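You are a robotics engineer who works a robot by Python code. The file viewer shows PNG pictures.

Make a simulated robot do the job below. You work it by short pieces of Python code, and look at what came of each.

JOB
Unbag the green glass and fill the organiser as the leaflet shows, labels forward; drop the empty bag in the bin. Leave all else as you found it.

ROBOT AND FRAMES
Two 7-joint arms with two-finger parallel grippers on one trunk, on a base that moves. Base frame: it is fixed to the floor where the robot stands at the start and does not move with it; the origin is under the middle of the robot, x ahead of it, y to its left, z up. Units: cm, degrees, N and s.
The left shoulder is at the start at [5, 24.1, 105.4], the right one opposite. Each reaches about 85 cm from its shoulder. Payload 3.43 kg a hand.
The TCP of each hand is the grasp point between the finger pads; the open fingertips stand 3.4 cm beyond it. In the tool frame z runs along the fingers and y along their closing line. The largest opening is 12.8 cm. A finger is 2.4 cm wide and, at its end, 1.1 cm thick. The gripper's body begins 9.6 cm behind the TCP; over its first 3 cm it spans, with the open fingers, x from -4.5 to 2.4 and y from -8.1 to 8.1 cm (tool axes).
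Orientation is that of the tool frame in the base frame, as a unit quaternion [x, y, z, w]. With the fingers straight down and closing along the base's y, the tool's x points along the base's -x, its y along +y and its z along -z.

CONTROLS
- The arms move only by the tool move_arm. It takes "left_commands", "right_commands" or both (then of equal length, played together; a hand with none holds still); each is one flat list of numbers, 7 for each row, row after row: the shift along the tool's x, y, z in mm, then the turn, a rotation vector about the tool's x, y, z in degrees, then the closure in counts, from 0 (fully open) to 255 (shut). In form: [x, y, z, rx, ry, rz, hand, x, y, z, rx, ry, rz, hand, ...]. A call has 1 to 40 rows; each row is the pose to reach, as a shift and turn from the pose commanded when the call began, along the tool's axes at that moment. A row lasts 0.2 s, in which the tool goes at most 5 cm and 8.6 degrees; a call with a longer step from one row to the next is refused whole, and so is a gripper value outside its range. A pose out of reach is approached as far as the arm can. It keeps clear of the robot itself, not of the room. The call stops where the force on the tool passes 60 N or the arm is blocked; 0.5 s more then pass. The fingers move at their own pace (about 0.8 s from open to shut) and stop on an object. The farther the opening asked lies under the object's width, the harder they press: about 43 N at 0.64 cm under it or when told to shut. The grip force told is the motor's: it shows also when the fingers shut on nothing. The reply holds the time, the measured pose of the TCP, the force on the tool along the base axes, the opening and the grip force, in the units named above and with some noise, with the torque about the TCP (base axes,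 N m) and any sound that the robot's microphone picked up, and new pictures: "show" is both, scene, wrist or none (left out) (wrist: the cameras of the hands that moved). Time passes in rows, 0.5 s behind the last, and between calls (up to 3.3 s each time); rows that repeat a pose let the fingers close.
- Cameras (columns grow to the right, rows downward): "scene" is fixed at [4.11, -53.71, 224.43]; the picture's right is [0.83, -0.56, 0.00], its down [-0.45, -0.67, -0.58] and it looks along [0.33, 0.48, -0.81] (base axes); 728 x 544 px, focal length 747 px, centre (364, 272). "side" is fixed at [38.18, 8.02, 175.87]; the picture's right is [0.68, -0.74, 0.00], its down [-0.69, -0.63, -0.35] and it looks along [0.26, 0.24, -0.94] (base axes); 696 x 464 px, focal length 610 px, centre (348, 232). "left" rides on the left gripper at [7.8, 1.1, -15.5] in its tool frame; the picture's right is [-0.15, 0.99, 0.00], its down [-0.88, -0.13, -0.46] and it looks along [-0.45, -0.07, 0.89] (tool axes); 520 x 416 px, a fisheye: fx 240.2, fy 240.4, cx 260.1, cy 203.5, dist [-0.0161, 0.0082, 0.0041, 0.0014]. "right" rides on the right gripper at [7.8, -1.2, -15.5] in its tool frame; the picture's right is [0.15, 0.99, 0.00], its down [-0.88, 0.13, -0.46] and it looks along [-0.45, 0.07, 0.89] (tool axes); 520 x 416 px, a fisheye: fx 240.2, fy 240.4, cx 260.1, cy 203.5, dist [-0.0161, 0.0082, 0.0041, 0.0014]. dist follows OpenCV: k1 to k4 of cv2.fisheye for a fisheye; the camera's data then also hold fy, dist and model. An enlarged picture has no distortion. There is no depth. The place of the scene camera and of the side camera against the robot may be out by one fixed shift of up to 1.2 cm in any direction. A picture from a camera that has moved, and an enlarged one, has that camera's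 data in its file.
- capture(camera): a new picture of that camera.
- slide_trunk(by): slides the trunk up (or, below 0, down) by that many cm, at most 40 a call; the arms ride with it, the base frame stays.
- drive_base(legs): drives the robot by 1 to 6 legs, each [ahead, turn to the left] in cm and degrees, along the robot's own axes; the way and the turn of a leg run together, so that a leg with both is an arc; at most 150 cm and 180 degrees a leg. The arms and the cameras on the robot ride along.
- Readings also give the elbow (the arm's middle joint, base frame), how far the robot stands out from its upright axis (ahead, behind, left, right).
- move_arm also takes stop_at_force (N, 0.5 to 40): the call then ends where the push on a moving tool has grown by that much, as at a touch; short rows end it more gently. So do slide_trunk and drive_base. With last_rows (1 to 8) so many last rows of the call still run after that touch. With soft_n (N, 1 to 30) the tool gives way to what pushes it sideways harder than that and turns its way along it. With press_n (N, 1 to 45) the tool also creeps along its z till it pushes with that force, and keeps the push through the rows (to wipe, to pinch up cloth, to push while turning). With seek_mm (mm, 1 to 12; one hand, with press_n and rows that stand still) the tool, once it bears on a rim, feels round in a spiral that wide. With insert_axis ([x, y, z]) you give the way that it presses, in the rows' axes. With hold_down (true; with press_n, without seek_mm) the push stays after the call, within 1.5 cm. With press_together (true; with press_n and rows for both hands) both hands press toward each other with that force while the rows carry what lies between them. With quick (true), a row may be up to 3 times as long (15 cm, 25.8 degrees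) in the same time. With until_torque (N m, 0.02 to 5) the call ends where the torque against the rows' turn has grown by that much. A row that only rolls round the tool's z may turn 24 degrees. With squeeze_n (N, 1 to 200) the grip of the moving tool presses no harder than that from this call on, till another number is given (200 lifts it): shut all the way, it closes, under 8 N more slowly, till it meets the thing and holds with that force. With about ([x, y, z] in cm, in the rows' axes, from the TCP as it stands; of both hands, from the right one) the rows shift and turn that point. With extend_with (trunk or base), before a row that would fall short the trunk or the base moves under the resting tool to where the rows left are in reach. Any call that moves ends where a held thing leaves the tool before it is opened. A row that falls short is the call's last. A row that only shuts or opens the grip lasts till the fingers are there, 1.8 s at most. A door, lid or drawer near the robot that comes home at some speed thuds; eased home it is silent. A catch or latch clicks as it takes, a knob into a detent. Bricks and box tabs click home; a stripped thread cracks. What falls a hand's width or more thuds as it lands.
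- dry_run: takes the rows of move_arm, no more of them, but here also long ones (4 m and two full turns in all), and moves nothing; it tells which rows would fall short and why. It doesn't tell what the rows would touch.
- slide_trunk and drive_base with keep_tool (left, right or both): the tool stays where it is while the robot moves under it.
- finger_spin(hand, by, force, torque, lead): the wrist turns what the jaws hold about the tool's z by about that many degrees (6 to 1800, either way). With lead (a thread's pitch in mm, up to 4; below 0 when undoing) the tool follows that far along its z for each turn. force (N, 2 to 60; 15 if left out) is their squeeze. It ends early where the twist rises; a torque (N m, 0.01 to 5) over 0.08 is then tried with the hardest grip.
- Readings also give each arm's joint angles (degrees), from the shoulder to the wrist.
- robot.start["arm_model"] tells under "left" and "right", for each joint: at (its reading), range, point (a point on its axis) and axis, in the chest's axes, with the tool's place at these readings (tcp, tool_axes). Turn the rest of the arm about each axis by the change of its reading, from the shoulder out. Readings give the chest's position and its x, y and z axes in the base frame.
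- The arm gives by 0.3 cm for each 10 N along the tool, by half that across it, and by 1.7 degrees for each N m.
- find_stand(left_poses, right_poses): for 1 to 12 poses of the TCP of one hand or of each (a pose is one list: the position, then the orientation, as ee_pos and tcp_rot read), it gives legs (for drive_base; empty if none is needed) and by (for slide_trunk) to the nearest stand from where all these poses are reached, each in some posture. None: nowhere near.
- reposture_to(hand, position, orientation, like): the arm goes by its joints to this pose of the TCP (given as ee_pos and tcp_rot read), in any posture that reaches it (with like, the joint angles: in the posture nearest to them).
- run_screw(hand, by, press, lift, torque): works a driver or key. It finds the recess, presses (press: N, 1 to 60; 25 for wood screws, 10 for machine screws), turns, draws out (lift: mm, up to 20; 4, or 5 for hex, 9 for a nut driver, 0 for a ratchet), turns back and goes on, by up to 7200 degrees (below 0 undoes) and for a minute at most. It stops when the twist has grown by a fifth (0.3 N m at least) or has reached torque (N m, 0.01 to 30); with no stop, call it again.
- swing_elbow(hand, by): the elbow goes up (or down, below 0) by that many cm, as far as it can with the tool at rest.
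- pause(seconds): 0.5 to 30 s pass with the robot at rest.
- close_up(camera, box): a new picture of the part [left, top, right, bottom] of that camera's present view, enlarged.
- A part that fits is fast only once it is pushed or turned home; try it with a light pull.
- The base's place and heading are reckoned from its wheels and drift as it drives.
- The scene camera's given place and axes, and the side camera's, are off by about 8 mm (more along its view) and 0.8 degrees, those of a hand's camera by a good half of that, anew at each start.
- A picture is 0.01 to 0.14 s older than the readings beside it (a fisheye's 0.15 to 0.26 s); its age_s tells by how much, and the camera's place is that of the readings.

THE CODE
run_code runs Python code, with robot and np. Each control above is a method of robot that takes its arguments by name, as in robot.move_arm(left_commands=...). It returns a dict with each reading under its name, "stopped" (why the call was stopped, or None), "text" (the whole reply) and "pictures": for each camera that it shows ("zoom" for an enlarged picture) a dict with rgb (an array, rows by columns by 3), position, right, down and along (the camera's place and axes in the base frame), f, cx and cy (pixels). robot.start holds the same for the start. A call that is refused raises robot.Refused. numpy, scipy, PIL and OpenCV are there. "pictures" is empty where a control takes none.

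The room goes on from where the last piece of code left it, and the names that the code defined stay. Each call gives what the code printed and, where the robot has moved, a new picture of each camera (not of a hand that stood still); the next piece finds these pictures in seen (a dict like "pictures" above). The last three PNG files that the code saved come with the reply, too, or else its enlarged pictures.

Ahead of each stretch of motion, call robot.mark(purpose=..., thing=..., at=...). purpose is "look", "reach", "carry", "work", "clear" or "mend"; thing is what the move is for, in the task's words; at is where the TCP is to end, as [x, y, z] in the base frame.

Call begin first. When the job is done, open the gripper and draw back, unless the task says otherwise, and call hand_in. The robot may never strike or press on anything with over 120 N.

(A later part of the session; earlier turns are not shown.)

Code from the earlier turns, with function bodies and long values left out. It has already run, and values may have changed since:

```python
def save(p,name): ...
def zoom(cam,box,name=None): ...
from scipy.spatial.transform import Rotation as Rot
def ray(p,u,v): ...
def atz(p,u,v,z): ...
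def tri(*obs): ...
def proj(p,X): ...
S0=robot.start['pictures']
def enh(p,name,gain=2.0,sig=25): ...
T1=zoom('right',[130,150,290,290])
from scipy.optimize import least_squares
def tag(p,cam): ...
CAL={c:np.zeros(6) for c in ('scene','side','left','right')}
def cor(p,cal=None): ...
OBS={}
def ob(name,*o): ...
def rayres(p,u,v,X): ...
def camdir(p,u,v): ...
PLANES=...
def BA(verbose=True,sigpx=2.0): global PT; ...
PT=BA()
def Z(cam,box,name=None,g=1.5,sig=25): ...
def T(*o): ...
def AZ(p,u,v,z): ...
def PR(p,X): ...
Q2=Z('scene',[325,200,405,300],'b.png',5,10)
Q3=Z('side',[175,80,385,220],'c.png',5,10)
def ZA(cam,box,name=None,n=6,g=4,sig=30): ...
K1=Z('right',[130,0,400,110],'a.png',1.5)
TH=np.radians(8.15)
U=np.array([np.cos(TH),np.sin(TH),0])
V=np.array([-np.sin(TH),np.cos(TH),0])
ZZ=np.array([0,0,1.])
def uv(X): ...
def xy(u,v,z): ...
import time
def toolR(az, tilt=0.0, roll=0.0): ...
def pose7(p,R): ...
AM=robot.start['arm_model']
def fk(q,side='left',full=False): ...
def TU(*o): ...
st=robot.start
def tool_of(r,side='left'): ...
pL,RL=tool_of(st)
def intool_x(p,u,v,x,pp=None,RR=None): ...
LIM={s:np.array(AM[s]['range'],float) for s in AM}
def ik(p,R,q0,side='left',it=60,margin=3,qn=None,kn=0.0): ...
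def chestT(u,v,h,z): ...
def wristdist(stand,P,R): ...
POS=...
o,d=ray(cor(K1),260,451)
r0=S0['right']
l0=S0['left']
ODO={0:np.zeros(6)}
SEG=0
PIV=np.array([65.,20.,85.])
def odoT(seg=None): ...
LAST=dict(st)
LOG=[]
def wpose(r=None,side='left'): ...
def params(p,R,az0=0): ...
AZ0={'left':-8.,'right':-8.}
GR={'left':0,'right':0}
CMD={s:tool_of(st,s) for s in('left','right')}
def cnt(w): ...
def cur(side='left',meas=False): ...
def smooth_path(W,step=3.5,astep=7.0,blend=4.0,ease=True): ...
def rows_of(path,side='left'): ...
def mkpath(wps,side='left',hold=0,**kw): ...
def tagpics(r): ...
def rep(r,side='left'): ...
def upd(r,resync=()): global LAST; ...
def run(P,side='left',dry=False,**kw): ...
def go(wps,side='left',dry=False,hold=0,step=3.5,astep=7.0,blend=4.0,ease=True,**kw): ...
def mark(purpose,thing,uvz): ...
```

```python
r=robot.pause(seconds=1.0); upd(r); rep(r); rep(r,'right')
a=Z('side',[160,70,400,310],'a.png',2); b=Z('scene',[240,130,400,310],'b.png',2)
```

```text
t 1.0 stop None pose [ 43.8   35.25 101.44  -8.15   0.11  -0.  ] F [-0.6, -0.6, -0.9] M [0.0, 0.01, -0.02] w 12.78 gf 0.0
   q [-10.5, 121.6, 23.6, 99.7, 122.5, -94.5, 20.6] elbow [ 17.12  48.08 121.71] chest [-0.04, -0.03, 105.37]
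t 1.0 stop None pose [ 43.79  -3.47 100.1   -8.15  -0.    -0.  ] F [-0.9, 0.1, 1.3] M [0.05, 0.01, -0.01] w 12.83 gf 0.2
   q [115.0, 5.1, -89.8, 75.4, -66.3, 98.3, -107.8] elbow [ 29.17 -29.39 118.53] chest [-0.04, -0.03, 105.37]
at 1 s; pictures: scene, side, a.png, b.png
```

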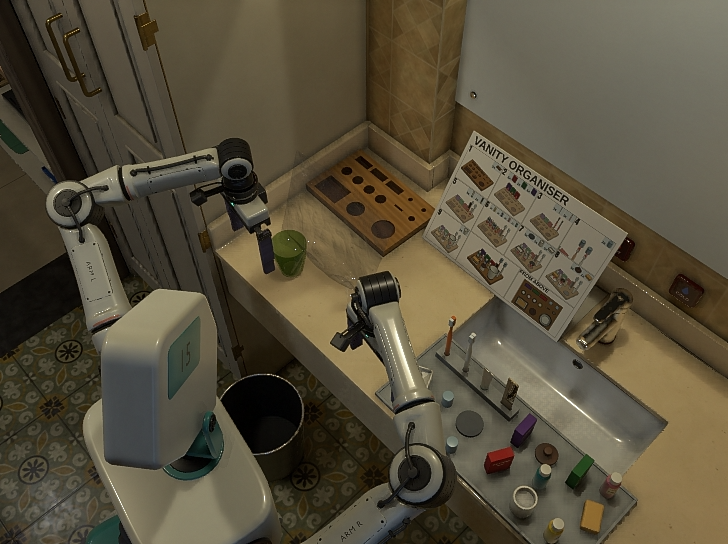

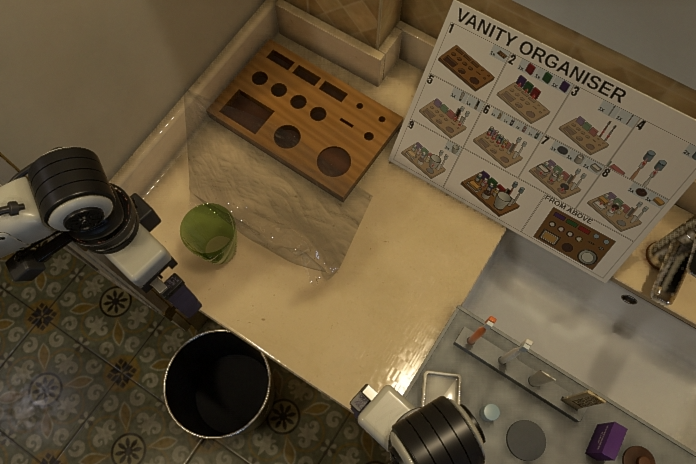

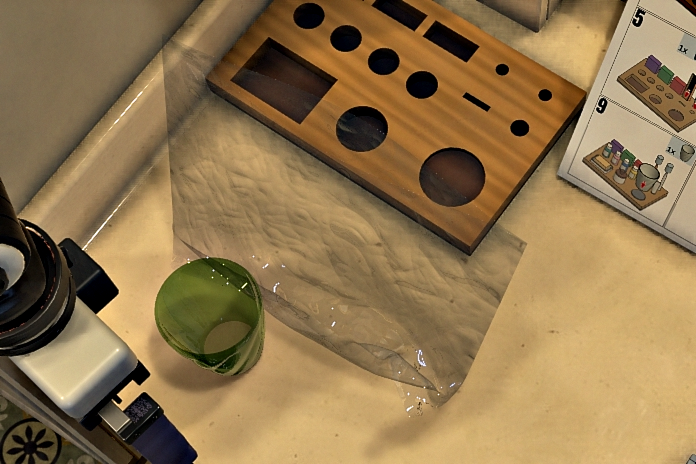

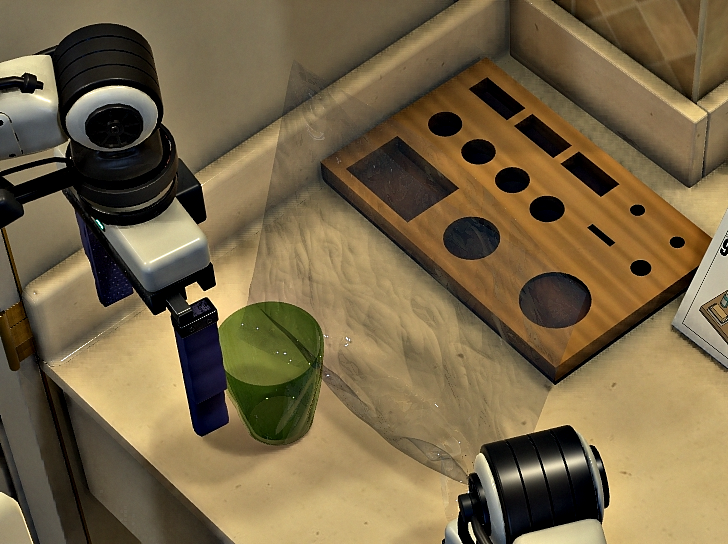

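```python
rng=np.random.default_rng(0)
def sols(stand,P,R,n=14):
    c,Rc=chestT(*stand); p=Rc.T@(P-c); Rr=Rc.T@R; out=[]
    for i in range(n):
        q0=rng.uniform(LIM['left'][:,0],LIM['left'][:,1]); q,e=ik(p,Rr,q0,it=50,margin=4)
        if e<0.1:
            el=Rc@fk(q,full=True)[2][3]+c; out.append((q.round(0),uv(el).round(0)))
    return out
POS.update({'brushP':(64.6,-4.4,90,0,20),'brushUp':(64.6,-4.4,97,0,20),'cap1P':(56.7,-12.2,83,-30,0),'capD':(90,28.9,98,30,0),'redD':(89.8,39.4,86.5,90,20),'coastP':(56.9,-18.7,82,-30,0),'tealDup':(84.3,52,97,30,0)})
t0=time.time()
for stand in [(24,-3,-53,112),(24,-3,-53,119),(25,-4,-45,115)]:
    print(stand)
    for k,p in POS.items():
        s=sols(stand,xy(*p[:3]),toolR(*p[3:]),8)
        print('  ',k,round(wristdist(stand,xy(*p[:3]),toolR(*p[3:])),1),len(s),(s[0][0].astype(int).tolist(),s[0][1].astype(int).tolist()) if s else '')
print(time.time()-t0)
```

```text
(24, -3, -53, 112)
   purpleP 37.0 1 ([78, 31, -83, 113, -113, 110, -45], [74, -6, 106])
   greenP 50.4 1 ([118, -5, -143, 77, -60, 61, -62], [60, -17, 125])
   redP 32.8 2 ([130, 5, -133, 123, 92, -52, 132], [62, -12, 131])
   purpleD 56.4 6 ([123, 68, 94, 53, 47, 54, -147], [75, 19, 117])
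   greenD 52.8 5 ([133, 124, -98, 68, 36, -104, 79], [61, 33, 101])
   pinkP 57.8 2 ([100, 3, -117, 45, 116, -79, 30], [65, -17, 116])
   yelP 52.8 6 ([87, 2, -86, 68, 86, -93, 59], [64, -18, 110])
   soapP 57.5 0 
   tealD 58.5 3 ([-62, 59, 106, 41, 49, -104, -4], [61, 34, 106])
   pinkD 55.3 7 ([-60, 110, -99, 58, 72, 79, 136], [74, 20, 116])
   soapD 52.7 7 ([11, 117, -123, 68, -157, -51, -67], [67, 27, 124])
   t1D 51.4 3 ([18, 130, -76, 73, -32, 65, 168], [63, 27, 130])
   cap2P 28.0 3 ([96, 34, -108, 133, -97, 76, -68], [75, -4, 114])
   dishP 16.7 0 
   blueP 20.7 0 
   glassP 31.7 3 ([166, 49, 47, 125, -115, -48, -110], [68, 19, 131])
   brushP 15.7 0 
   brushUp 17.3 0 
   cap1P 23.0 0 
   capD 49.6 4 ([41, 128, -65, 79, -59, 80, -142], [60, 32, 126])
   redD 49.7 7 ([27, 121, -81, 79, 111, -57, 102], [65, 29, 125])
   coastP 29.0 3 ([61, 48, -73, 131, 72, -98, 102], [75, 5, 102])
   tealDup 59.2 6 ([45, 87, 99, 37, -59, -109, -36], [71, 27, 112])
(24, -3, -53, 119)
   purpleP 38.3 2 ([61, 29, -76, 110, -130, 111, -51], [72, -4, 106])
   greenP 51.3 1 ([68, 10, -75, 73, 48, -102, 115], [66, -13, 108])
   redP 34.2 2 ([86, 22, -107, 119, 61, -88, 128], [72, -10, 116])
   purpleD 57.2 6 ([101, 116, -115, 49, -104, 72, -98], [62, 34, 116])
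   greenD 53.7 6 ([44, 111, -101, 65, -69, 52, -86], [66, 31, 126])
   pinkP 58.3 2 ([62, -9, -22, 43, 16, -104, 15], [58, -18, 106])
   yelP 53.3 2 ([64, -3, -63, 66, 54, -102, 51], [61, -17, 106])
   soapP 58.7 3 ([59, -12, -35, 40, 24, -95, 24], [56, -18, 105])
   tealD 59.0 5 ([166, 84, 57, 38, 52, 70, 145], [71, 27, 121])
   pinkD 55.8 6 ([42, 115, -117, 56, 160, -56, -7], [64, 32, 127])
   soapD 53.9 7 ([133, 80, 88, 64, -117, -58, -83], [72, 24, 121])
   t1D 51.0 5 ([132, 122, -97, 75, 60, -111, 1], [62, 33, 109])
   cap2P 30.2 3 ([60, 36, -87, 128, -118, 93, -76], [73, -1, 106])
   dishP 20.4 0 
   blueP 22.0 0 
   glassP 32.5 6 ([41, 55, 134, 123, -67, -103, -113], [73, 15, 105])
   brushP 17.1 0 
   brushUp 15.7 0 
   cap1P 25.5 1 ([108, 43, -143, 138, -113, 54, -61], [76, 2, 125])
   capD 48.8 7 ([-55, 141, -84, 82, 58, 68, 150], [74, 5, 132])
   redD 50.7 3 ([-48, 54, 66, 76, 44, -97, 94], [60, 33, 107])
   coastP 31.3 1 ([39, 44, -62, 126, 55, -101, 93], [72, 7, 101])
   tealDup 58.5 5 ([42, 118, -114, 41, -21, 72, 168], [63, 32, 128])
(25, -4, -45, 115)
   purpleP 39.5 4 ([115, 9, -129, 107, 92, -67, 141], [68, -9, 127])
   greenP 52.7 4 ([108, -10, -132, 68, 107, -67, 119], [62, -16, 123])
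   redP 35.2 3 ([82, 15, -95, 117, -118, 98, -60], [71, -8, 110])
   purpleD 55.9 6 ([95, 109, -106, 55, -105, 77, -95], [61, 36, 114])
   greenD 52.6 6 ([-62, 130, -68, 69, 38, 43, -140], [75, 15, 123])
   pinkP 60.0 4 ([72, -19, -26, 29, 19, -101, 14], [58, -18, 108])
   yelP 54.9 4 ([91, -10, -100, 60, -84, 82, -126], [62, -17, 115])
   soapP 60.0 4 ([89, -19, -125, 29, -59, 73, -151], [58, -19, 113])
   tealD 57.6 6 ([-18, 109, -94, 47, 24, 65, 153], [68, 29, 123])
   pinkD 54.5 7 ([59, 58, 96, 61, -65, -100, -43], [74, 20, 107])
   soapD 51.9 5 ([-55, 44, 83, 71, 60, -99, -20], [50, 38, 103])
   t1D 50.7 4 ([-54, 69, 80, 75, 71, -109, 8], [61, 36, 109])
   cap2P 30.7 3 ([52, 25, -73, 127, 61, -109, 97], [70, 1, 98])
   dishP 19.8 0 
   blueP 23.0 0 
   glassP 30.1 3 ([165, 45, 62, 128, -113, -37, -111], [65, 23, 135])
   brushP 17.9 0 
   brushUp 18.2 0 
   cap1P 25.8 3 ([120, 29, -143, 138, -98, 46, -66], [73, 2, 128])
   capD 48.9 6 ([120, 28, 96, 81, -121, -75, -29], [73, 5, 128])
   redD 49.7 7 ([-58, 67, 64, 79, 58, -95, 102], [60, 36, 109])
   coastP 31.8 2 ([120, 16, -143, 125, 94, -39, 108], [70, -4, 129])
   tealDup 57.8 4 ([16, 119, -93, 46, -14, 73, 168], [63, 32, 128])
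34.98707437515259
at 1 s; pictures: none, as the robot has not moved
```

```python
t,Rt0,pts0,ax0=fk(np.zeros(7),full=True); print(pts0.round(2),ax0.round(2),Rt0.round(2),t.round(2))
sg=np.round(ax0)
def Rax(i,a): return Rot.from_rotvec(sg[i]*np.radians(a)).as_matrix()
SH=np.array([5,24.11,0]); Eu=pts0[3]-pts0[1]; Fw=pts0[5]-pts0[3]; Eu[1]=0;Fw[1]=0
_q4=np.linspace(0,150,601); _d=np.array([np.linalg.norm(Eu+Rax(3,a)@Fw) for a in _q4]); _i0=_d.argmax()
def aik(p,R,swivels=np.arange(-180,180,5.)):
    w=p-23.6*R[:,2]-SH; d=np.linalg.norm(w)
    if d>_d.max() or d<_d[-25]: return []
    q4=np.interp(-d,-_d[_i0:],_q4[_i0:]); w0=Eu+Rax(3,q4)@Fw; w0/=np.linalg.norm(w0)
    e0=Eu-(Eu@w0)*w0; e0/=np.linalg.norm(e0); B0=np.array([w0,e0,np.cross(w0,e0)]).T
    n=w/d; dn=-ZZ+(ZZ@n)*n; dn/=np.linalg.norm(dn); lf=np.cross(n,dn)
    out=[]
    for s in swivels:   # 0 elbow down, +90 elbow to the left
        e=np.cos(np.radians(s))*dn+np.sin(np.radians(s))*lf
        Rs=np.array([n,e,np.cross(n,e)]).T@B0.T
        a,b,c=Rot.from_matrix(Rs).as_euler('YXZ',degrees=True)
        Rw=(Rs@Rax(3,q4)).T@R@Rt0.T
        a5,a6,a7=Rot.from_matrix(Rw).as_euler('ZYZ',degrees=True)
        for (A,B,C) in [(a,b,c),(a+180,180-b,c+180)]:
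            for (D,E,F) in [(a5,a6,a7),(a5+180,-a6,a7+180)]:
                q=np.array([A*sg[0,1],B*sg[1,0],C*sg[2,2],q4,D*sg[4,2],E*sg[5,1],F*sg[6,2]]); q=(q+180)%360-180
                if np.all(q>LIM['left'][:,0]+2) and np.all(q<LIM['left'][:,1]-2): out.append((s,q,SH+Rs@Eu))
    return out
import warnings; warnings.filterwarnings('ignore')
o=aik(np.array([38.4,41.22,-3.88]),np.diag([-1.,1,-1])); print([ (s,q.round()) for s,q,e in o if abs(q[0]+10)<12][:3])
def study(stand,P):
    c,Rc=chestT(*stand); out={}
    for k,p in P.items():
        R=toolR(*p[3:]); o=aik(Rc.T@(xy(*p[:3])-c),Rc.T@R)
        sw=[s for s,q,e in o if q[5]<0 and -10<=s<=150]
        out[k]=(round(wristdist(stand,xy(*p[:3]),R),1),(int(min(sw)),int(max(sw)),len(set(sw))) if sw else None)
    return out
POS.update({'pinkP':(66.4,-46.7,88,-25,20),'pinkD':(84.3,47.7,88,-69,20),'soapP':(60,-48,82,-68,15),'brushP':(64.6,-4.4,93,0,0),'brushUp':(64.6,-4.4,98,0,0),'dishP':(54.7,-5.4,82,30,0),'dishD':(77.4,49.7,82,90,0),'teal10':(84.3,52,88,30,10)})
for stand in [(22,-2,-48,119),(22,-2,-48,114),(21,-2,-44,119),(22,-3,-44,122)]:
    print(stand)
    for k,v in study(stand,POS).items(): print('  ',k,v[0],v[1],end=';')
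    print()
```

```text
[[  5.    17.67   0.  ]
 [  5.    24.11   0.  ]
 [  5.    24.11  -9.31]
 [  7.    24.11 -31.  ]
 [  5.    24.1  -40.61]
 [  5.    24.11 -61.01]
 [  5.    24.1  -66.51]] [[ 0. -1.  0.]
 [ 1.  0.  0.]
 [-0.  0.  1.]
 [ 0. -1.  0.]
 [ 0.  0.  1.]
 [ 0. -1.  0.]
 [-0. -0.  1.]] [[-1. -0.  0.]
 [-0.  1.  0.]
 [-0.  0. -1.]] [  5.    24.11 -84.61]
[(np.float64(100.0), array([ -17.,  116.,   34.,  100.,  118., -100.,   24.])), (np.float64(100.0), array([ -17.,  116.,   34.,  100.,  -62.,  100., -156.])), (np.float64(105.0), array([-13., 119.,  27., 100., 121., -97.,  22.]))]
(22, -2, -48, 119)
   purpleP 41.8 (65, 145, 17);   greenP 54.7 (0, 145, 30);   redP 37.2 (55, 150, 20);   purpleD 57.8 (-10, 150, 33);   greenD 54.7 (-10, 150, 33);   pinkP 56.7 (0, 145, 30);   yelP 56.5 (20, 150, 27);   soapP 56.5 (0, 145, 30);   tealD 58.9 (-10, 150, 33);   pinkD 59.5 (-10, 145, 32);   soapD 53.5 (-10, 150, 33);   t1D 52.2 (50, 150, 21);   cap2P 33.3 (50, 140, 19);   dishP 23.7 (50, 105, 12);   blueP 25.2 (60, 145, 18);   glassP 30.8 (60, 65, 2);   brushP 26.1 (65, 145, 17);   brushUp 26.1 (70, 145, 16);   cap1P 29.1 (50, 125, 16);   capD 50.3 (60, 150, 19);   redD 52.1 (-10, 150, 33);   coastP 34.8 (45, 135, 19);   tealDup 58.4 (-10, 150, 33);   dishD 53.7 (-10, 150, 33);   teal10 55.0 (-10, 150, 33);
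(22, -2, -48, 114)
   purpleP 40.8 (70, 150, 17);   greenP 54.0 (5, 150, 25);   redP 36.1 (65, 150, 18);   purpleD 57.2 (-10, 150, 33);   greenD 54.0 (-10, 150, 33);   pinkP 56.1 (5, 150, 30);   yelP 56.1 (25, 150, 26);   soapP 55.5 (0, 145, 30);   tealD 58.5 (-10, 150, 33);   pinkD 59.0 (10, 140, 27);   soapD 52.6 (30, 150, 25);   t1D 52.4 (60, 150, 19);   cap2P 31.8 (60, 150, 19);   dishP 21.2 None;   blueP 24.2 (65, 150, 18);   glassP 30.0 None;   brushP 26.1 (70, 145, 16);   brushUp 27.1 (75, 140, 14);   cap1P 27.3 (60, 130, 15);   capD 50.8 (65, 150, 18);   redD 51.3 (-10, 150, 29);   coastP 33.2 (55, 135, 17);   tealDup 58.8 (35, 150, 24);   dishD 52.7 (25, 150, 26);   teal10 54.6 (-10, 150, 33);
(21, -2, -44, 119)
   purpleP 43.6 (60, 145, 18);   greenP 56.6 (10, 145, 28);   redP 38.8 (50, 150, 21);   purpleD 58.6 (-10, 150, 33);   greenD 55.7 (-10, 150, 33);   pinkP 58.6 (15, 145, 27);   yelP 58.2 (35, 135, 21);   soapP 58.4 (10, 140, 27);   tealD 59.2 (-10, 150, 33);   pinkD 59.7 (-10, 140, 31);   soapD 53.7 (-10, 150, 33);   t1D 53.3 (45, 150, 22);   cap2P 35.0 (50, 145, 20);   dishP 25.6 (50, 115, 14);   blueP 27.1 (60, 145, 18);   glassP 30.3 (60, 65, 2);   brushP 28.5 (65, 145, 17);   brushUp 28.5 (70, 140, 15);   cap1P 31.1 (50, 130, 17);   capD 51.6 (55, 150, 20);   redD 53.2 (-10, 150, 33);   coastP 36.8 (45, 135, 19);   tealDup 58.8 (-10, 150, 33);   dishD 54.0 (-10, 150, 33);   teal10 55.3 (-10, 150, 33);
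(22, -3, -44, 122)
   purpleP 43.3 (-10, 145, 21);   greenP 56.0 (10, 145, 28);   redP 38.7 (-10, 150, 25);   purpleD 58.9 (-10, 150, 32);   greenD 55.9 (-10, 150, 33);   pinkP 57.9 (10, 145, 28);   yelP 57.5 (30, 135, 22);   soapP 58.0 (10, 140, 27);   tealD 59.7 (-10, 150, 33);   pinkD 60.3 (-10, 130, 29);   soapD 54.5 (-10, 150, 33);   t1D 53.0 (40, 150, 23);   cap2P 35.1 (40, 140, 21);   dishP 26.2 (40, 110, 15);   blueP 26.9 (55, 140, 18);   glassP 31.6 (55, 70, 4);   brushP 27.5 (60, 145, 18);   brushUp 27.0 (65, 145, 17);   cap1P 31.2 (45, 130, 18);   capD 51.0 (50, 150, 21);   redD 53.4 (-10, 150, 33);   coastP 36.8 (35, 135, 21);   tealDup 58.8 (-10, 150, 33);   dishD 54.8 (-10, 150, 33);   teal10 55.8 (-10, 150, 33);
at 1 s; pictures: none, as the robot has not moved
```

```python
def go2(wl,wr,dry=False,**kw):
    PL=mkpath(wl,'left'); PRr=mkpath(wr,'right'); n=max(len(PL),len(PRr))
    def rs(P,side):
        c=np.array(list(cur(side))+[GR[side]]); P=np.vstack([c,P]); x=np.linspace(0,len(P)-1,n+1)[1:]
        return np.array([np.interp(x,np.arange(len(P)),P[:,k]) for k in range(7)]).T
    PL=rs(PL,'left');PRr=rs(PRr,'right')
    rl,el=rows_of(PL,'left'); rr,er=rows_of(PRr,'right')
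    if dry: print(n,robot.dry_run(left_commands=rl,right_commands=rr)['text']); return
    r=robot.move_arm(left_commands=rl,right_commands=rr,**kw); upd(r)
    for s,P,e in(('left',PL,el),('right',PRr,er)):
        AZ0[s]=P[-1][3];GR[s]=P[-1][6];CMD[s]=e if not r['stopped'] else tool_of(r,s); rep(r,s)
    return r
wl=[(46.5,28.0,108.5,-90,0,0,cnt(7))]; wr=[(22,-38,100,-55,0,0,0)]
go2(wl,wr,dry=True)
```

```text
14 every row is in reach
at 1 s; pictures: scene, side
```

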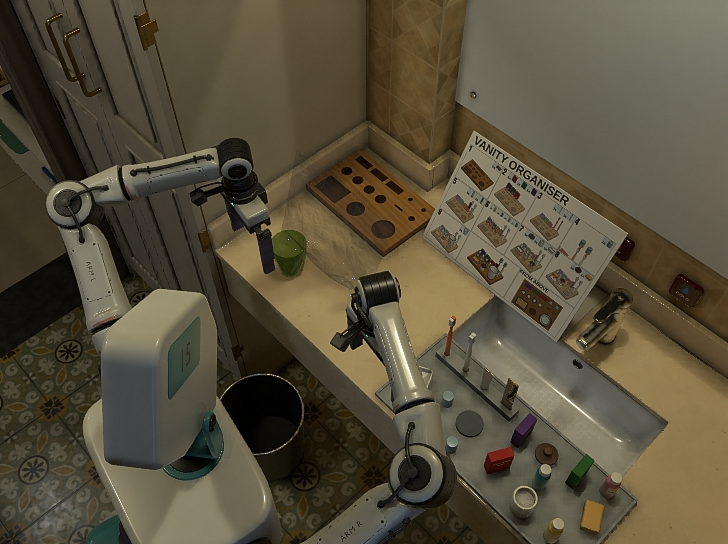

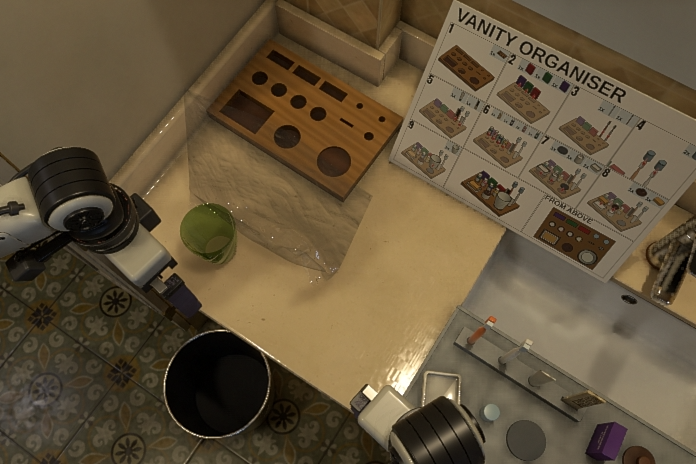

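```python
mark('reach','bag',(67.5,24.5,99))
r=go2(wl,wr)
```

```text
t 4.8 stop None pose [ 4.6580e+01  2.8050e+01  1.0857e+02 -8.9960e+01  6.0000e-02  2.5000e-01] F [0.6, 0.7, 0.0] M [0.01, 0.01, -0.02] w 6.98 gf 0.0
   q [-25.1, 132.5, 45.6, 86.8, 128.1, -102.6, -55.1] elbow [ 21.97  43.12 124.48] chest [-0.03, -0.06, 105.26]
    ["left joints allow a turn about the tool's z of: [120.0, -240.0]", "right joints allow a turn about the tool's z of: [250.0, -90.0]"]
t 4.8 stop None pose [ 2.212e+01 -3.815e+01  9.991e+01 -5.482e+01  9.000e-02  2.100e-01] F [0.5, 0.3, -1.0] M [-0.03, -0.01, -0.03] w 12.83 gf 0.0
   q [139.8, 81.5, -101.0, 127.2, -59.1, 115.3, -81.3] elbow [  1.45 -55.29 110.06] chest [-0.03, -0.06, 105.26]
    ["left joints allow a turn about the tool's z of: [120.0, -240.0]", "right joints allow a turn about the tool's z of: [250.0, -90.0]"]
at 5 s; pictures: scene, right, left, side
```

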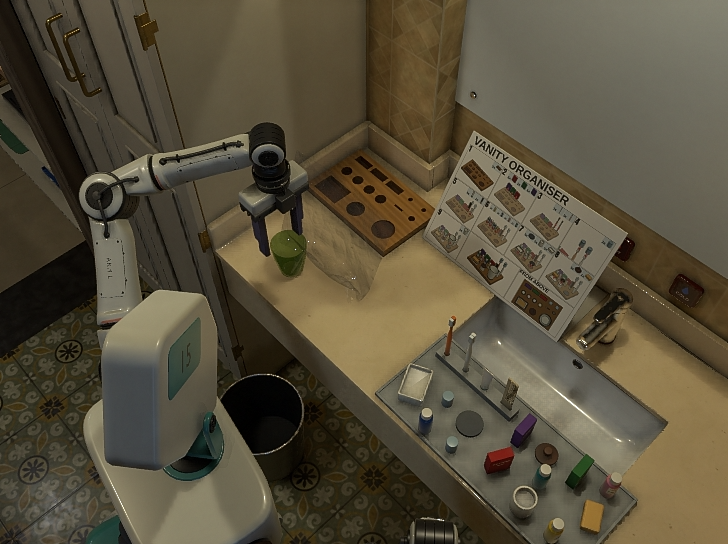

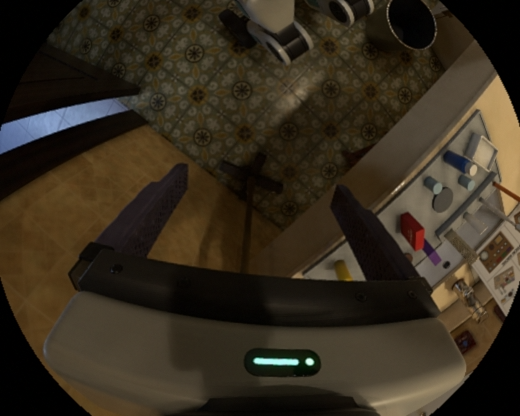

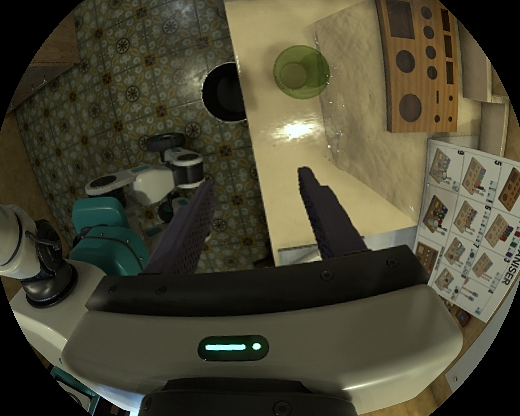

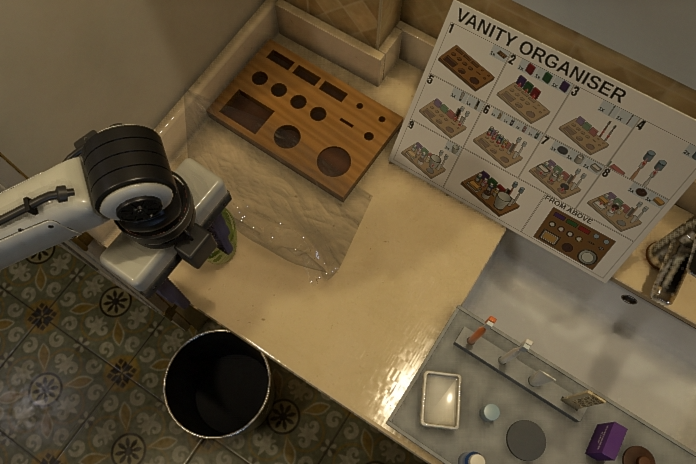

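```python
def Z(cam,box,name=None,g=1.5,sig=25):
    p=zoom(cam,box); p['cam']=cam; p['seg']=SEG
    if name: enh(p,name,g,sig)
    return p
L2=Z('left',[250,0,440,240],'a.png',3,20)
L3=Z('left',[365,0,475,140],'b.png',1.5)
D1=Z('scene',[385,350,505,470],'c.png',1.5)
# reference pictures kept for later measuring
D2=Z('scene',[470,405,590,495]); D3=Z('scene',[500,465,630,544]); D4=Z('scene',[430,305,540,425]); D5=Z('side',[410,360,560,464]); D6=Z('scene',[555,440,645,540])
R3=Z('right',[390,110,520,290])
```

```text
at 5 s; pictures: a.png, b.png, c.png
```

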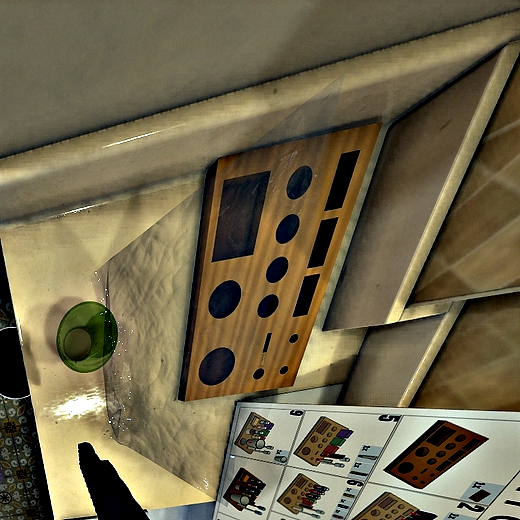

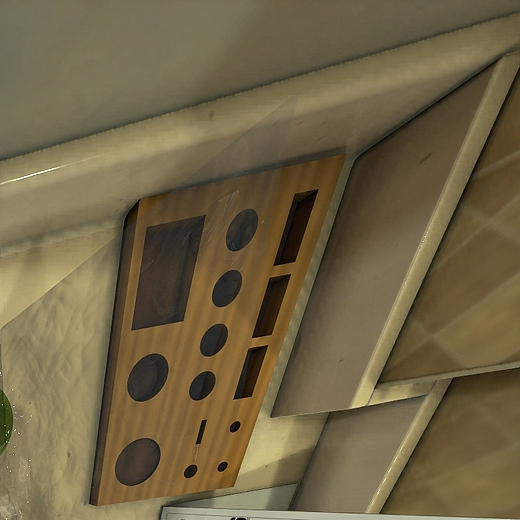

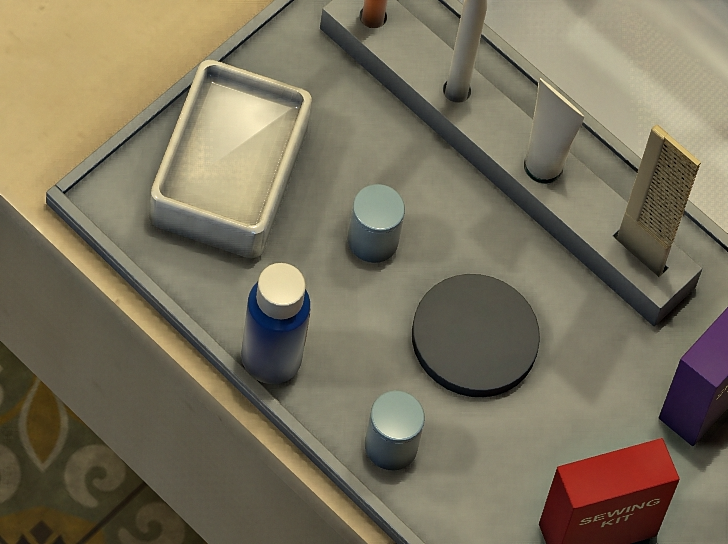

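```python
def cor(p,cal=None):
    c=CAL[p['cam']]
    R=np.array([p['right'],p['down'],p['along']],float).T
    U_,_,Vt=np.linalg.svd(R);R=U_@Vt
    pos=np.array(p['position'])+R@c[:3]; R=R@Rot.from_rotvec(np.radians(c[3:])).as_matrix()
    if p['cam'] in('left','right'):
        Ro,to=odoT(p.get('seg',0)); pos=Ro@pos+to; R=Ro@R
    q=dict(p); q['position']=pos; q['right'],q['down'],q['along']=R.T
    return q
def BA(show=(),sigpx=1.5,thr=2.5):
    global PT
    names=[n for n in OBS if len(OBS[n])>=2]; cams=list(CAL); segs=sorted(ODO)
    X0=np.array([tri(*[(cor(p),u,v) for p,u,v in OBS[n]])[0] for n in names])
    rec=[];views={}
    for i,n in enumerate(names):
        for p,u,v in OBS[n]:
            R=np.array([p['right'],p['down'],p['along']],float).T; U_,_,Vt=np.linalg.svd(R);R=U_@Vt
            xy_=camdir(p,u,v); d=np.array([xy_[0],xy_[1],1.]); d/=np.linalg.norm(d)
            wr_=p['cam'] in('left','right')
            sg_=np.hypot(sigpx*d[2]**1.5/p['f'] if p.get('dist') is None else 0.6/p['f'],0.0005 if wr_ else 0.0001)
            vi=views.setdefault((p['cam'],p.get('seg',0))+tuple(np.round(np.array(p['position'])*2)),len(views)+1) if wr_ else 0
            rec.append((i,cams.index(p['cam']),np.array(p['position'],float),R,d,sg_,segs.index(p.get('seg',0)) if wr_ else 0,vi))
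    ii,ci,P,Rs,D,SG_,si,vi=[np.array([r[k] for r in rec]) for k in range(8)]
    groups=[[i for i,n in enumerate(names) if f(n)] for f in PLANES.values()]; groups=[g for g in groups if len(g)>1]
    sp=np.array([[0.9]*3+[0.6]*3 if c in('scene','side') else [0.3]*3+[0.3]*3 for c in cams])
    ns=len(segs)-1; nv=len(views); so=np.array([2,2,0.1,0.06,0.06,2.]); sv=np.array([0.04]*3+[0.05]*3)
    o1=24;o2=o1+6*ns;o3=o2+6*nv
    def f(x):
        C=x[:24].reshape(4,6);O=np.vstack([np.zeros(6),x[o1:o2].reshape(-1,6)]);Vw=np.vstack([np.zeros(6),x[o2:o3].reshape(-1,6)]);X=x[o3:].reshape(-1,3)
        dR=Rot.from_rotvec(np.radians(C[:,3:])).as_matrix(); oR=Rot.from_rotvec(np.radians(O[:,3:])).as_matrix(); vR=Rot.from_rotvec(np.radians(Vw[:,3:])).as_matrix()
        Xo=np.einsum('nji,nj->ni',oR[si],X[ii]-PIV-O[si,:3])+PIV
        w=np.einsum('nji,nj->ni',Rs,Xo-P)-C[ci,:3]-Vw[vi,:3]
        w=np.einsum('nji,nj->ni',vR[vi],np.einsum('nji,nj->ni',dR[ci],w)); w/=np.linalg.norm(w,axis=1)[:,None]
        e=(w-D)/SG_[:,None]; m=np.linalg.norm(e,axis=1,keepdims=True); e=e/(1+(m/3)**2)**0.25
        r=[e.ravel(),(C/sp).ravel(),(O[1:]/so).ravel(),(Vw[1:]/sv).ravel()]
        for g in groups: r.append((X[g,2]-X[g,2].mean())/0.02)
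        return np.concatenate(r)
    x0=np.concatenate([np.concatenate([CAL[c] for c in cams])]+[ODO[s] for s in segs[1:]]+[np.zeros(6*nv),X0.ravel()])
    s=least_squares(f,x0,method='lm' )
    for k,c in enumerate(cams): CAL[c]=s.x[6*k:6*k+6].copy()
    for k,sgm in enumerate(segs[1:]): ODO[sgm]=s.x[o1+6*k:o1+6*k+6].copy()
    X=s.x[o3:].reshape(-1,3); res=np.linalg.norm(f(s.x)[:3*len(rec)].reshape(-1,3),axis=1)
    PT={n:X[i] for i,n in enumerate(names)}
    cov=np.sqrt(np.diag(np.linalg.pinv(s.jac.T@s.jac)))
    print('left',CAL['left'].round(2),'+-',cov[12:18].round(2),'rms',np.sqrt((res**2).mean()).round(2))
    if ns: print('odo',SEG,ODO[SEG].round(2),'+-',cov[o2-6:o2].round(2))
    for i,n in enumerate(names):
        if n in show or res[ii==i].max()>thr: print(n,uv(X[i]),res[ii==i].round(1))
ob('o_b1',(L3,241.5,230));ob('o_b2',(L3,226.5,288));ob('o_b3',(L3,213.5,339.5));ob('o_b4',(L3,202,385.5));ob('o_t1',(L3,234.5,426.5));ob('o_t2',(L3,222.5,467));ob('o_tube',(L3,191,471))
ob('o_dFL',(L3,146,228));ob('o_dBL',(L3,205.5,215));ob('o_dBR',(L3,184,321));ob('o_dFR',(L3,131.5,331));ob('o_p1BL',(L3,318,189.5));ob('o_p1FL',(L3,295.5,194))
ob('o_p3BR',(L3,253,397.5));ob('o_p3FR',(L3,234,399.5))
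ob('tr_FL',(D1,46,189)); ob('cap1',(D1,378,207)); ob('blue',(D1,281,284),(T1,230,164))
BA(show=('o_b1','o_t2','o_p1FL','cap1','blue','grim','pink'))
```

```text
left [ 0.12 -0.21 -0.46  0.15 -0.11 -0.03] +- [0.2  0.21 0.23 0.21 0.21 0.22] rms 0.57
o_b1 [83.91 52.01 80.46] [0.2 0.2 0.2]
o_t2 [89.47 28.84 80.46] [0.3 0.1 0.5]
o_p1FL [88.28 53.79 80.46] [0.1 0.4 0.4]
cap1 [ 56.43 -12.04  82.23] [0.6 0.6 0.6 0.4]
pink [ 66.15 -46.56  86.37] [0.4 0.2]
grim [54.24 38.17 87.87] [0.8 1.  0.5]
blue [ 48.76 -13.01  86.38] [0.3 0.3]
at 5 s; pictures: none, as the robot has not moved
```

```python
def newseg():
    global SEG
    ODO[SEG+1]=ODO[SEG].copy(); SEG+=1
r=robot.drive_base(legs=[[22,0]]); newseg(); upd(r,('left','right')); rep(r); print(r['robot x, y, heading'],r['stands out'])
L4=Z('left',[130,0,390,260],'a.png',3,20)
L5=Z('left',[290,0,450,160],'b.png',1.5,20)
```

```text
t 6.8 stop None pose [ 6.8550e+01  2.4700e+01  1.0857e+02 -9.0120e+01 -1.0000e-02  1.6000e-01] F [0.7, 1.0, -0.7] M [0.0, 0.0, 0.0] w 6.98 gf 0.1
   q [-25.0, 132.4, 45.6, 86.9, 128.0, -102.5, -55.0] elbow [ 43.9   40.21 124.63] chest [22.13, -0.05, 105.2]
[22.12, 0.07, -0.1] [48.9, 28.0, 53.3, 60.8]
at 7 s; pictures: scene, right, left, side, a.png, b.png
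```

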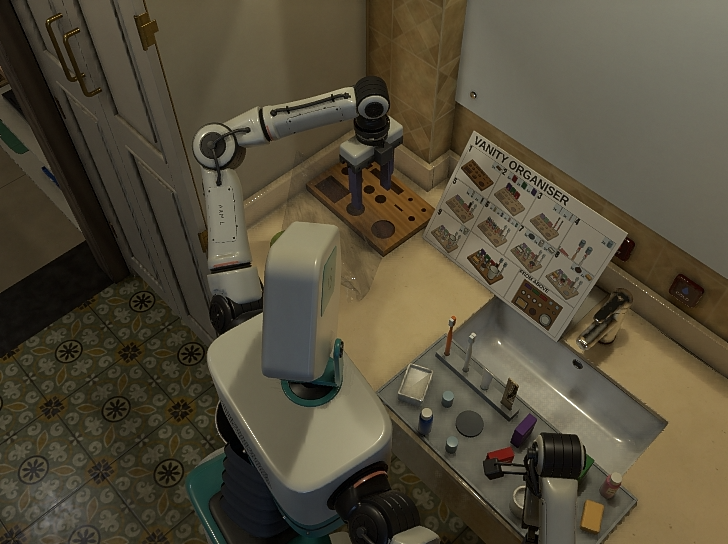

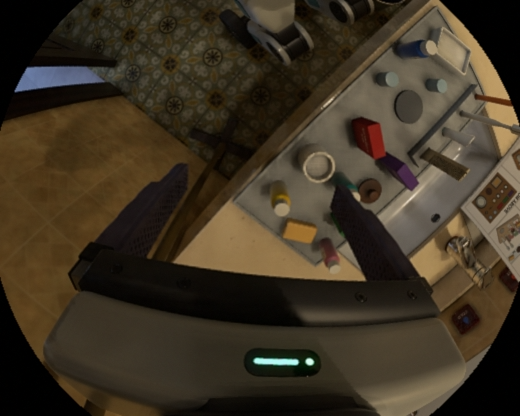

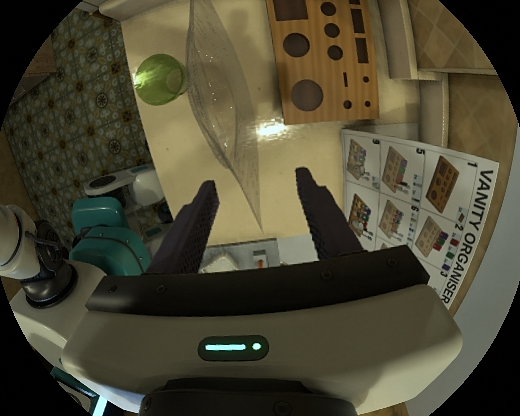

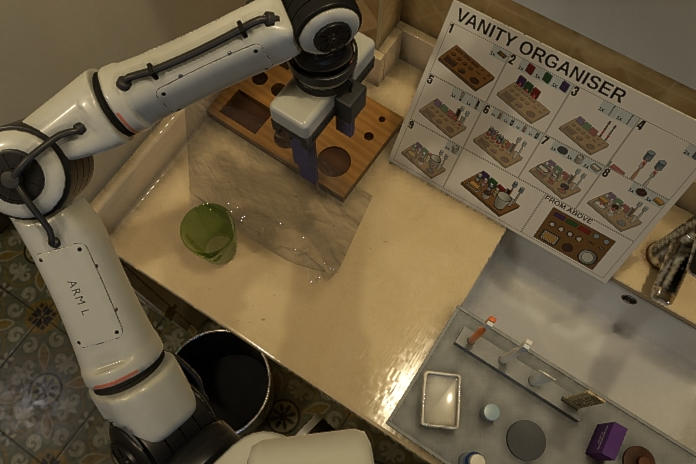

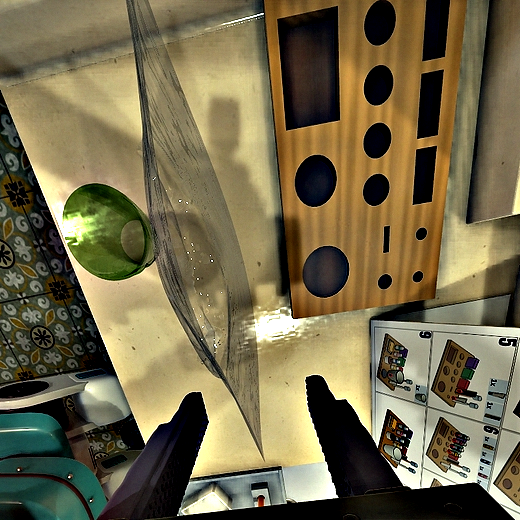

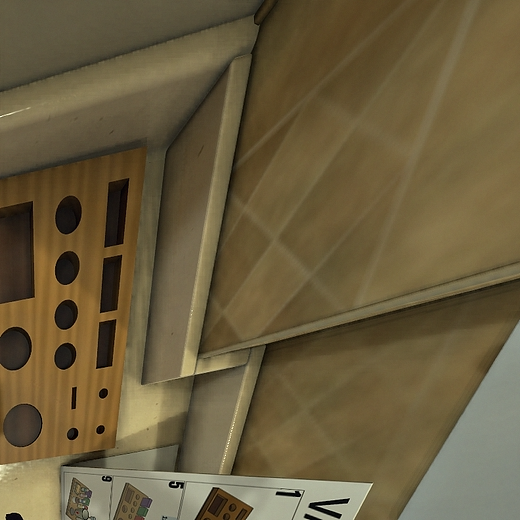

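```python
L6=ZA('left',[130,20,290,180],'a.png',n=4,g=3,sig=25); L6['seg']=SEG
R4=Z('right',[255,130,405,280],'b.png',1.5,20)
R5=Z('right',[345,10,520,190],'c.png',1.5,20)
```

```text
at 7 s; pictures: a.png, b.png, c.png
```

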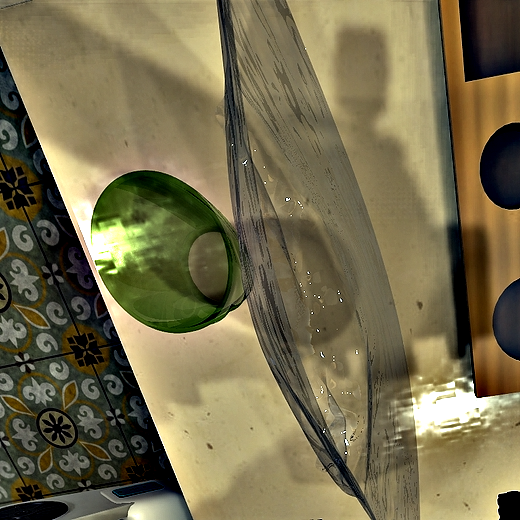

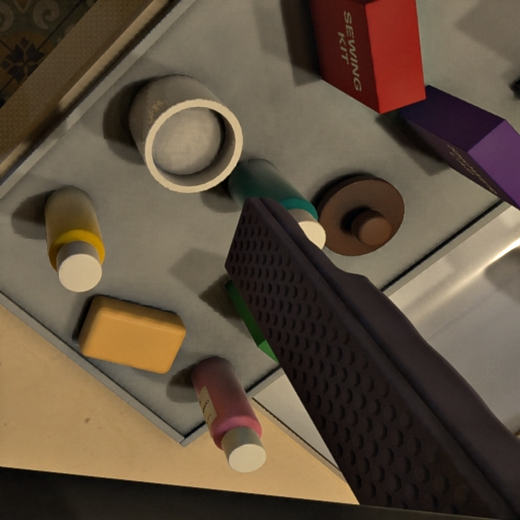

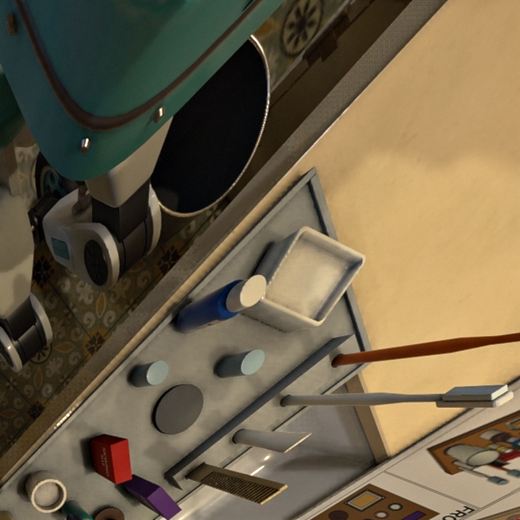

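```python
ob('o_b1',(L4,380,22));ob('o_b2',(L4,378,85));ob('o_b3',(L4,377,140));ob('o_b4',(L4,376,189.5));ob('o_t1',(L4,421,233.5));ob('o_t2',(L4,418,276.5));ob('o_tube',(L4,384.5,281.5))
ob('o_dFL',(L4,278,18));ob('o_dBL',(L4,338.5,6));ob('o_dBR',(L4,340.5,121));ob('o_dFR',(L4,286,130));ob('o_FR',(L4,295,318))
ob('o_p1BL',(L5,129,177.5));ob('o_p1FL',(L5,108.5,182.5));ob('o_p3BR',(L5,111,366));ob('o_p3FR',(L5,96,369))
ob('yel',(R4,79,272));ob('pink',(R4,247,456));ob('jar',(R4,193,144));ob('blue',(R5,253,290));ob('cap1',(R5,252,362))
BA(show=('o_b1','o_t2','pink','jar'))
print('bag corner',TU((L4,263,459),(Q2,521,150),(Q3,655,383)))
print([uv(AZ(L4,*p,102)) for p in [(252,330),(245,270),(232,220),(205,150),(150,5)]])
print([uv(AZ(L4,*p,102)) for p in [(222,378),(165,290),(150,220),(143,120)]])
r=go([(67.3,24.0,100.0,-90,0,0)],dry=True)
```

```text
left [ 0.12 -0.23 -0.47  0.12 -0.09 -0.04] +- [0.19 0.2  0.23 0.21 0.19 0.2 ] rms 0.58
odo 1 [-0.28  0.17 -0.01 -0.01 -0.01  0.15] +- [0.15 0.13 0.08 0.06 0.06 0.13]
o_b1 [83.97 52.05 80.4 ] [0.2 0.3 0.1 0.3]
o_t2 [89.52 28.83 80.4 ] [0.4 0.1 0.4 0.3]
pink [ 66.15 -46.63  86.33] [0.3 0.5 0.4]
jar [ 51.27 -37.33  83.94] [0.2 0.5 0.4]
bag corner (array([ 67.7 ,  17.58, 101.52]), [0.21, 0.12, 0.13])
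[array([ 68.34,  29.01, 102.  ]), array([ 68.49,  32.86, 102.  ]), array([ 68.16,  35.7 , 102.  ]), array([ 67.28,  39.19, 102.  ]), array([ 65.87,  44.89, 102.  ])]
[array([ 65.49,  25.82, 102.  ]), array([ 62.95,  32.46, 102.  ]), array([ 63.16,  36.43, 102.  ]), array([ 64.2 ,  40.92, 102.  ])]
5 rows
every row is in reach
at 7 s; pictures: scene, side
```

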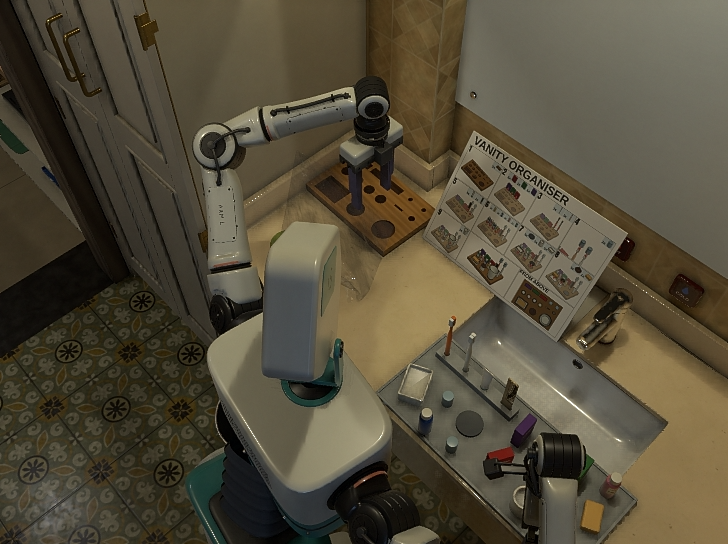

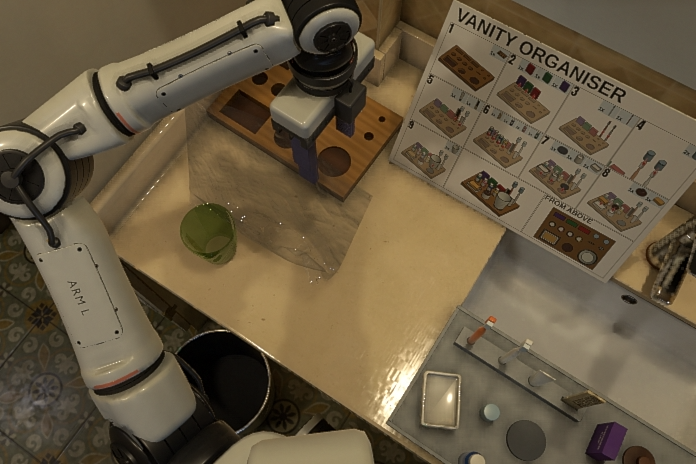

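```python
mark('reach','bag',(66.8,24,100))
r=go([(66.8,24.0,100.0,-90,0,0)],step=2.5)
def grip(w,side='left',hold=1,**kw):
    c=list(cur(side))+[cnt(w)]
    return run(np.array([c]*hold),side,**kw)
r=grip(0,squeeze_n=25)
a=Z('side',[160,70,400,310],'a.png',2.5)
```

```text
t 8.5 stop None pose [ 66.81  23.95  99.88 -89.81  -0.     0.16] F [0.6, -0.2, -0.1] M [0.0, 0.02, 0.0] w 6.98 gf 0.1
   q [-26.7, 125.8, 41.6, 102.7, 122.9, -91.6, -48.0] elbow [ 43.5   42.38 121.57] chest [22.17, -0.05, 105.2]
    ["left joints allow a turn about the tool's z of: [130.0, -230.0]"]
t 11.3 stop None pose [ 66.81  23.95  99.89 -89.81  -0.     0.16] F [0.7, 0.0, 0.7] M [-0.01, -0.01, 0.01] w 0.17 gf 27.2
   q [-26.7, 125.8, 41.6, 102.7, 122.9, -91.6, -48.0] elbow [ 43.5   42.38 121.57] chest [22.18, -0.05, 105.2]
    ["left joints allow a turn about the tool's z of: [130.0, -230.0]"]
at 12 s; pictures: scene, left, side, a.png
```

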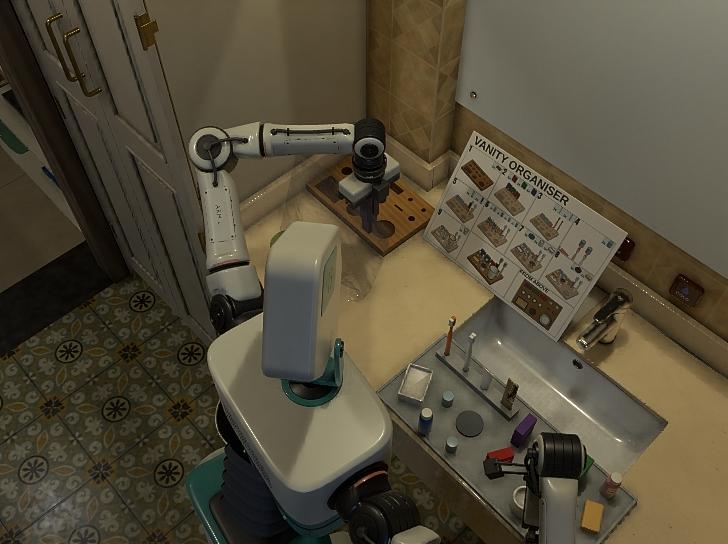

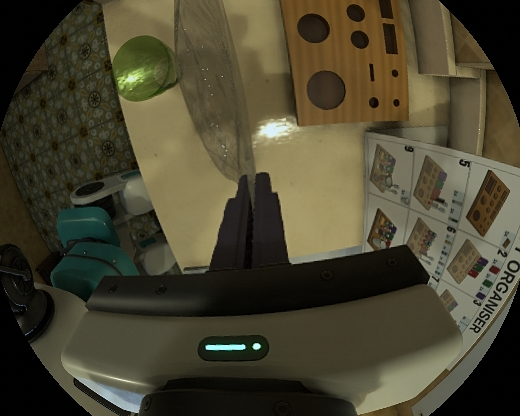

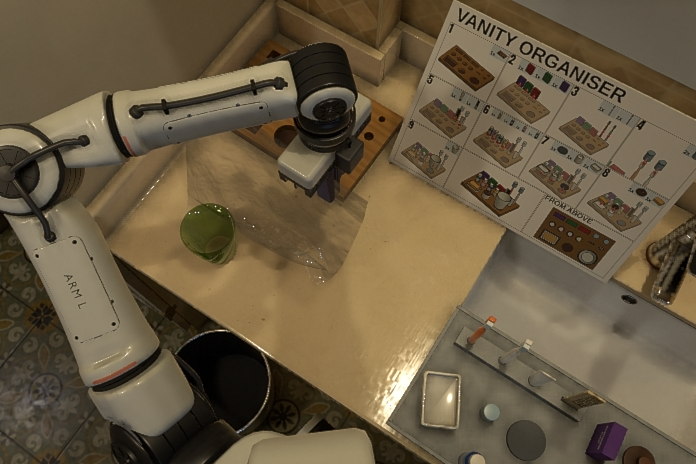

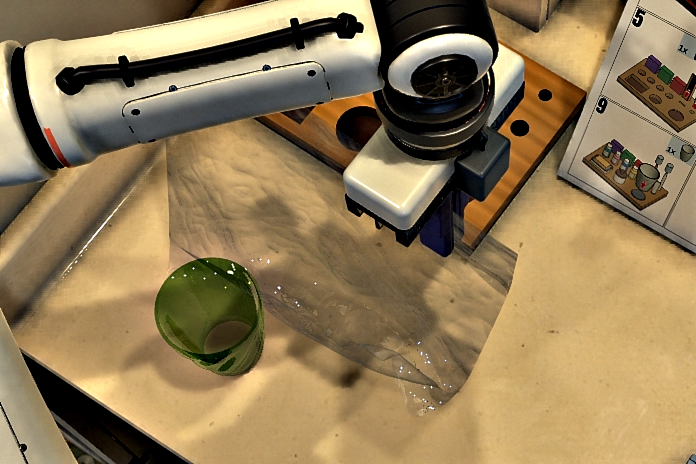

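```python
mark('work','bag',(66,24,114))
r=go([(66,24.0,114,-90,0,0)],step=2.0,dry=True)
if 'every row is in reach' in r['text']:
    r=go([(66,24.0,114,-90,0,0)],step=2.0,hold=2)
    a=Z('side',[130,30,430,330],'a.png',2.5); b=Z('scene',[240,90,440,310],'b.png',2.5)
```

```text
10 rows
every row is in reach
t 14.3 stop None pose [ 6.5890e+01  2.3910e+01  1.1412e+02 -8.9970e+01  8.0000e-02  8.0000e-02] F [-0.4, -0.5, -2.0] M [-0.05, -0.04, -0.02] w 0.18 gf 26.9
   q [-20.5, 136.2, 47.4, 82.4, 132.6, -108.9, -54.5] elbow [ 42.6   39.05 126.41] chest [22.22, -0.04, 105.14]
    ["left joints allow a turn about the tool's z of: [120.0, -230.0]"]
at 15 s; pictures: scene, left, side, a.png, b.png
```

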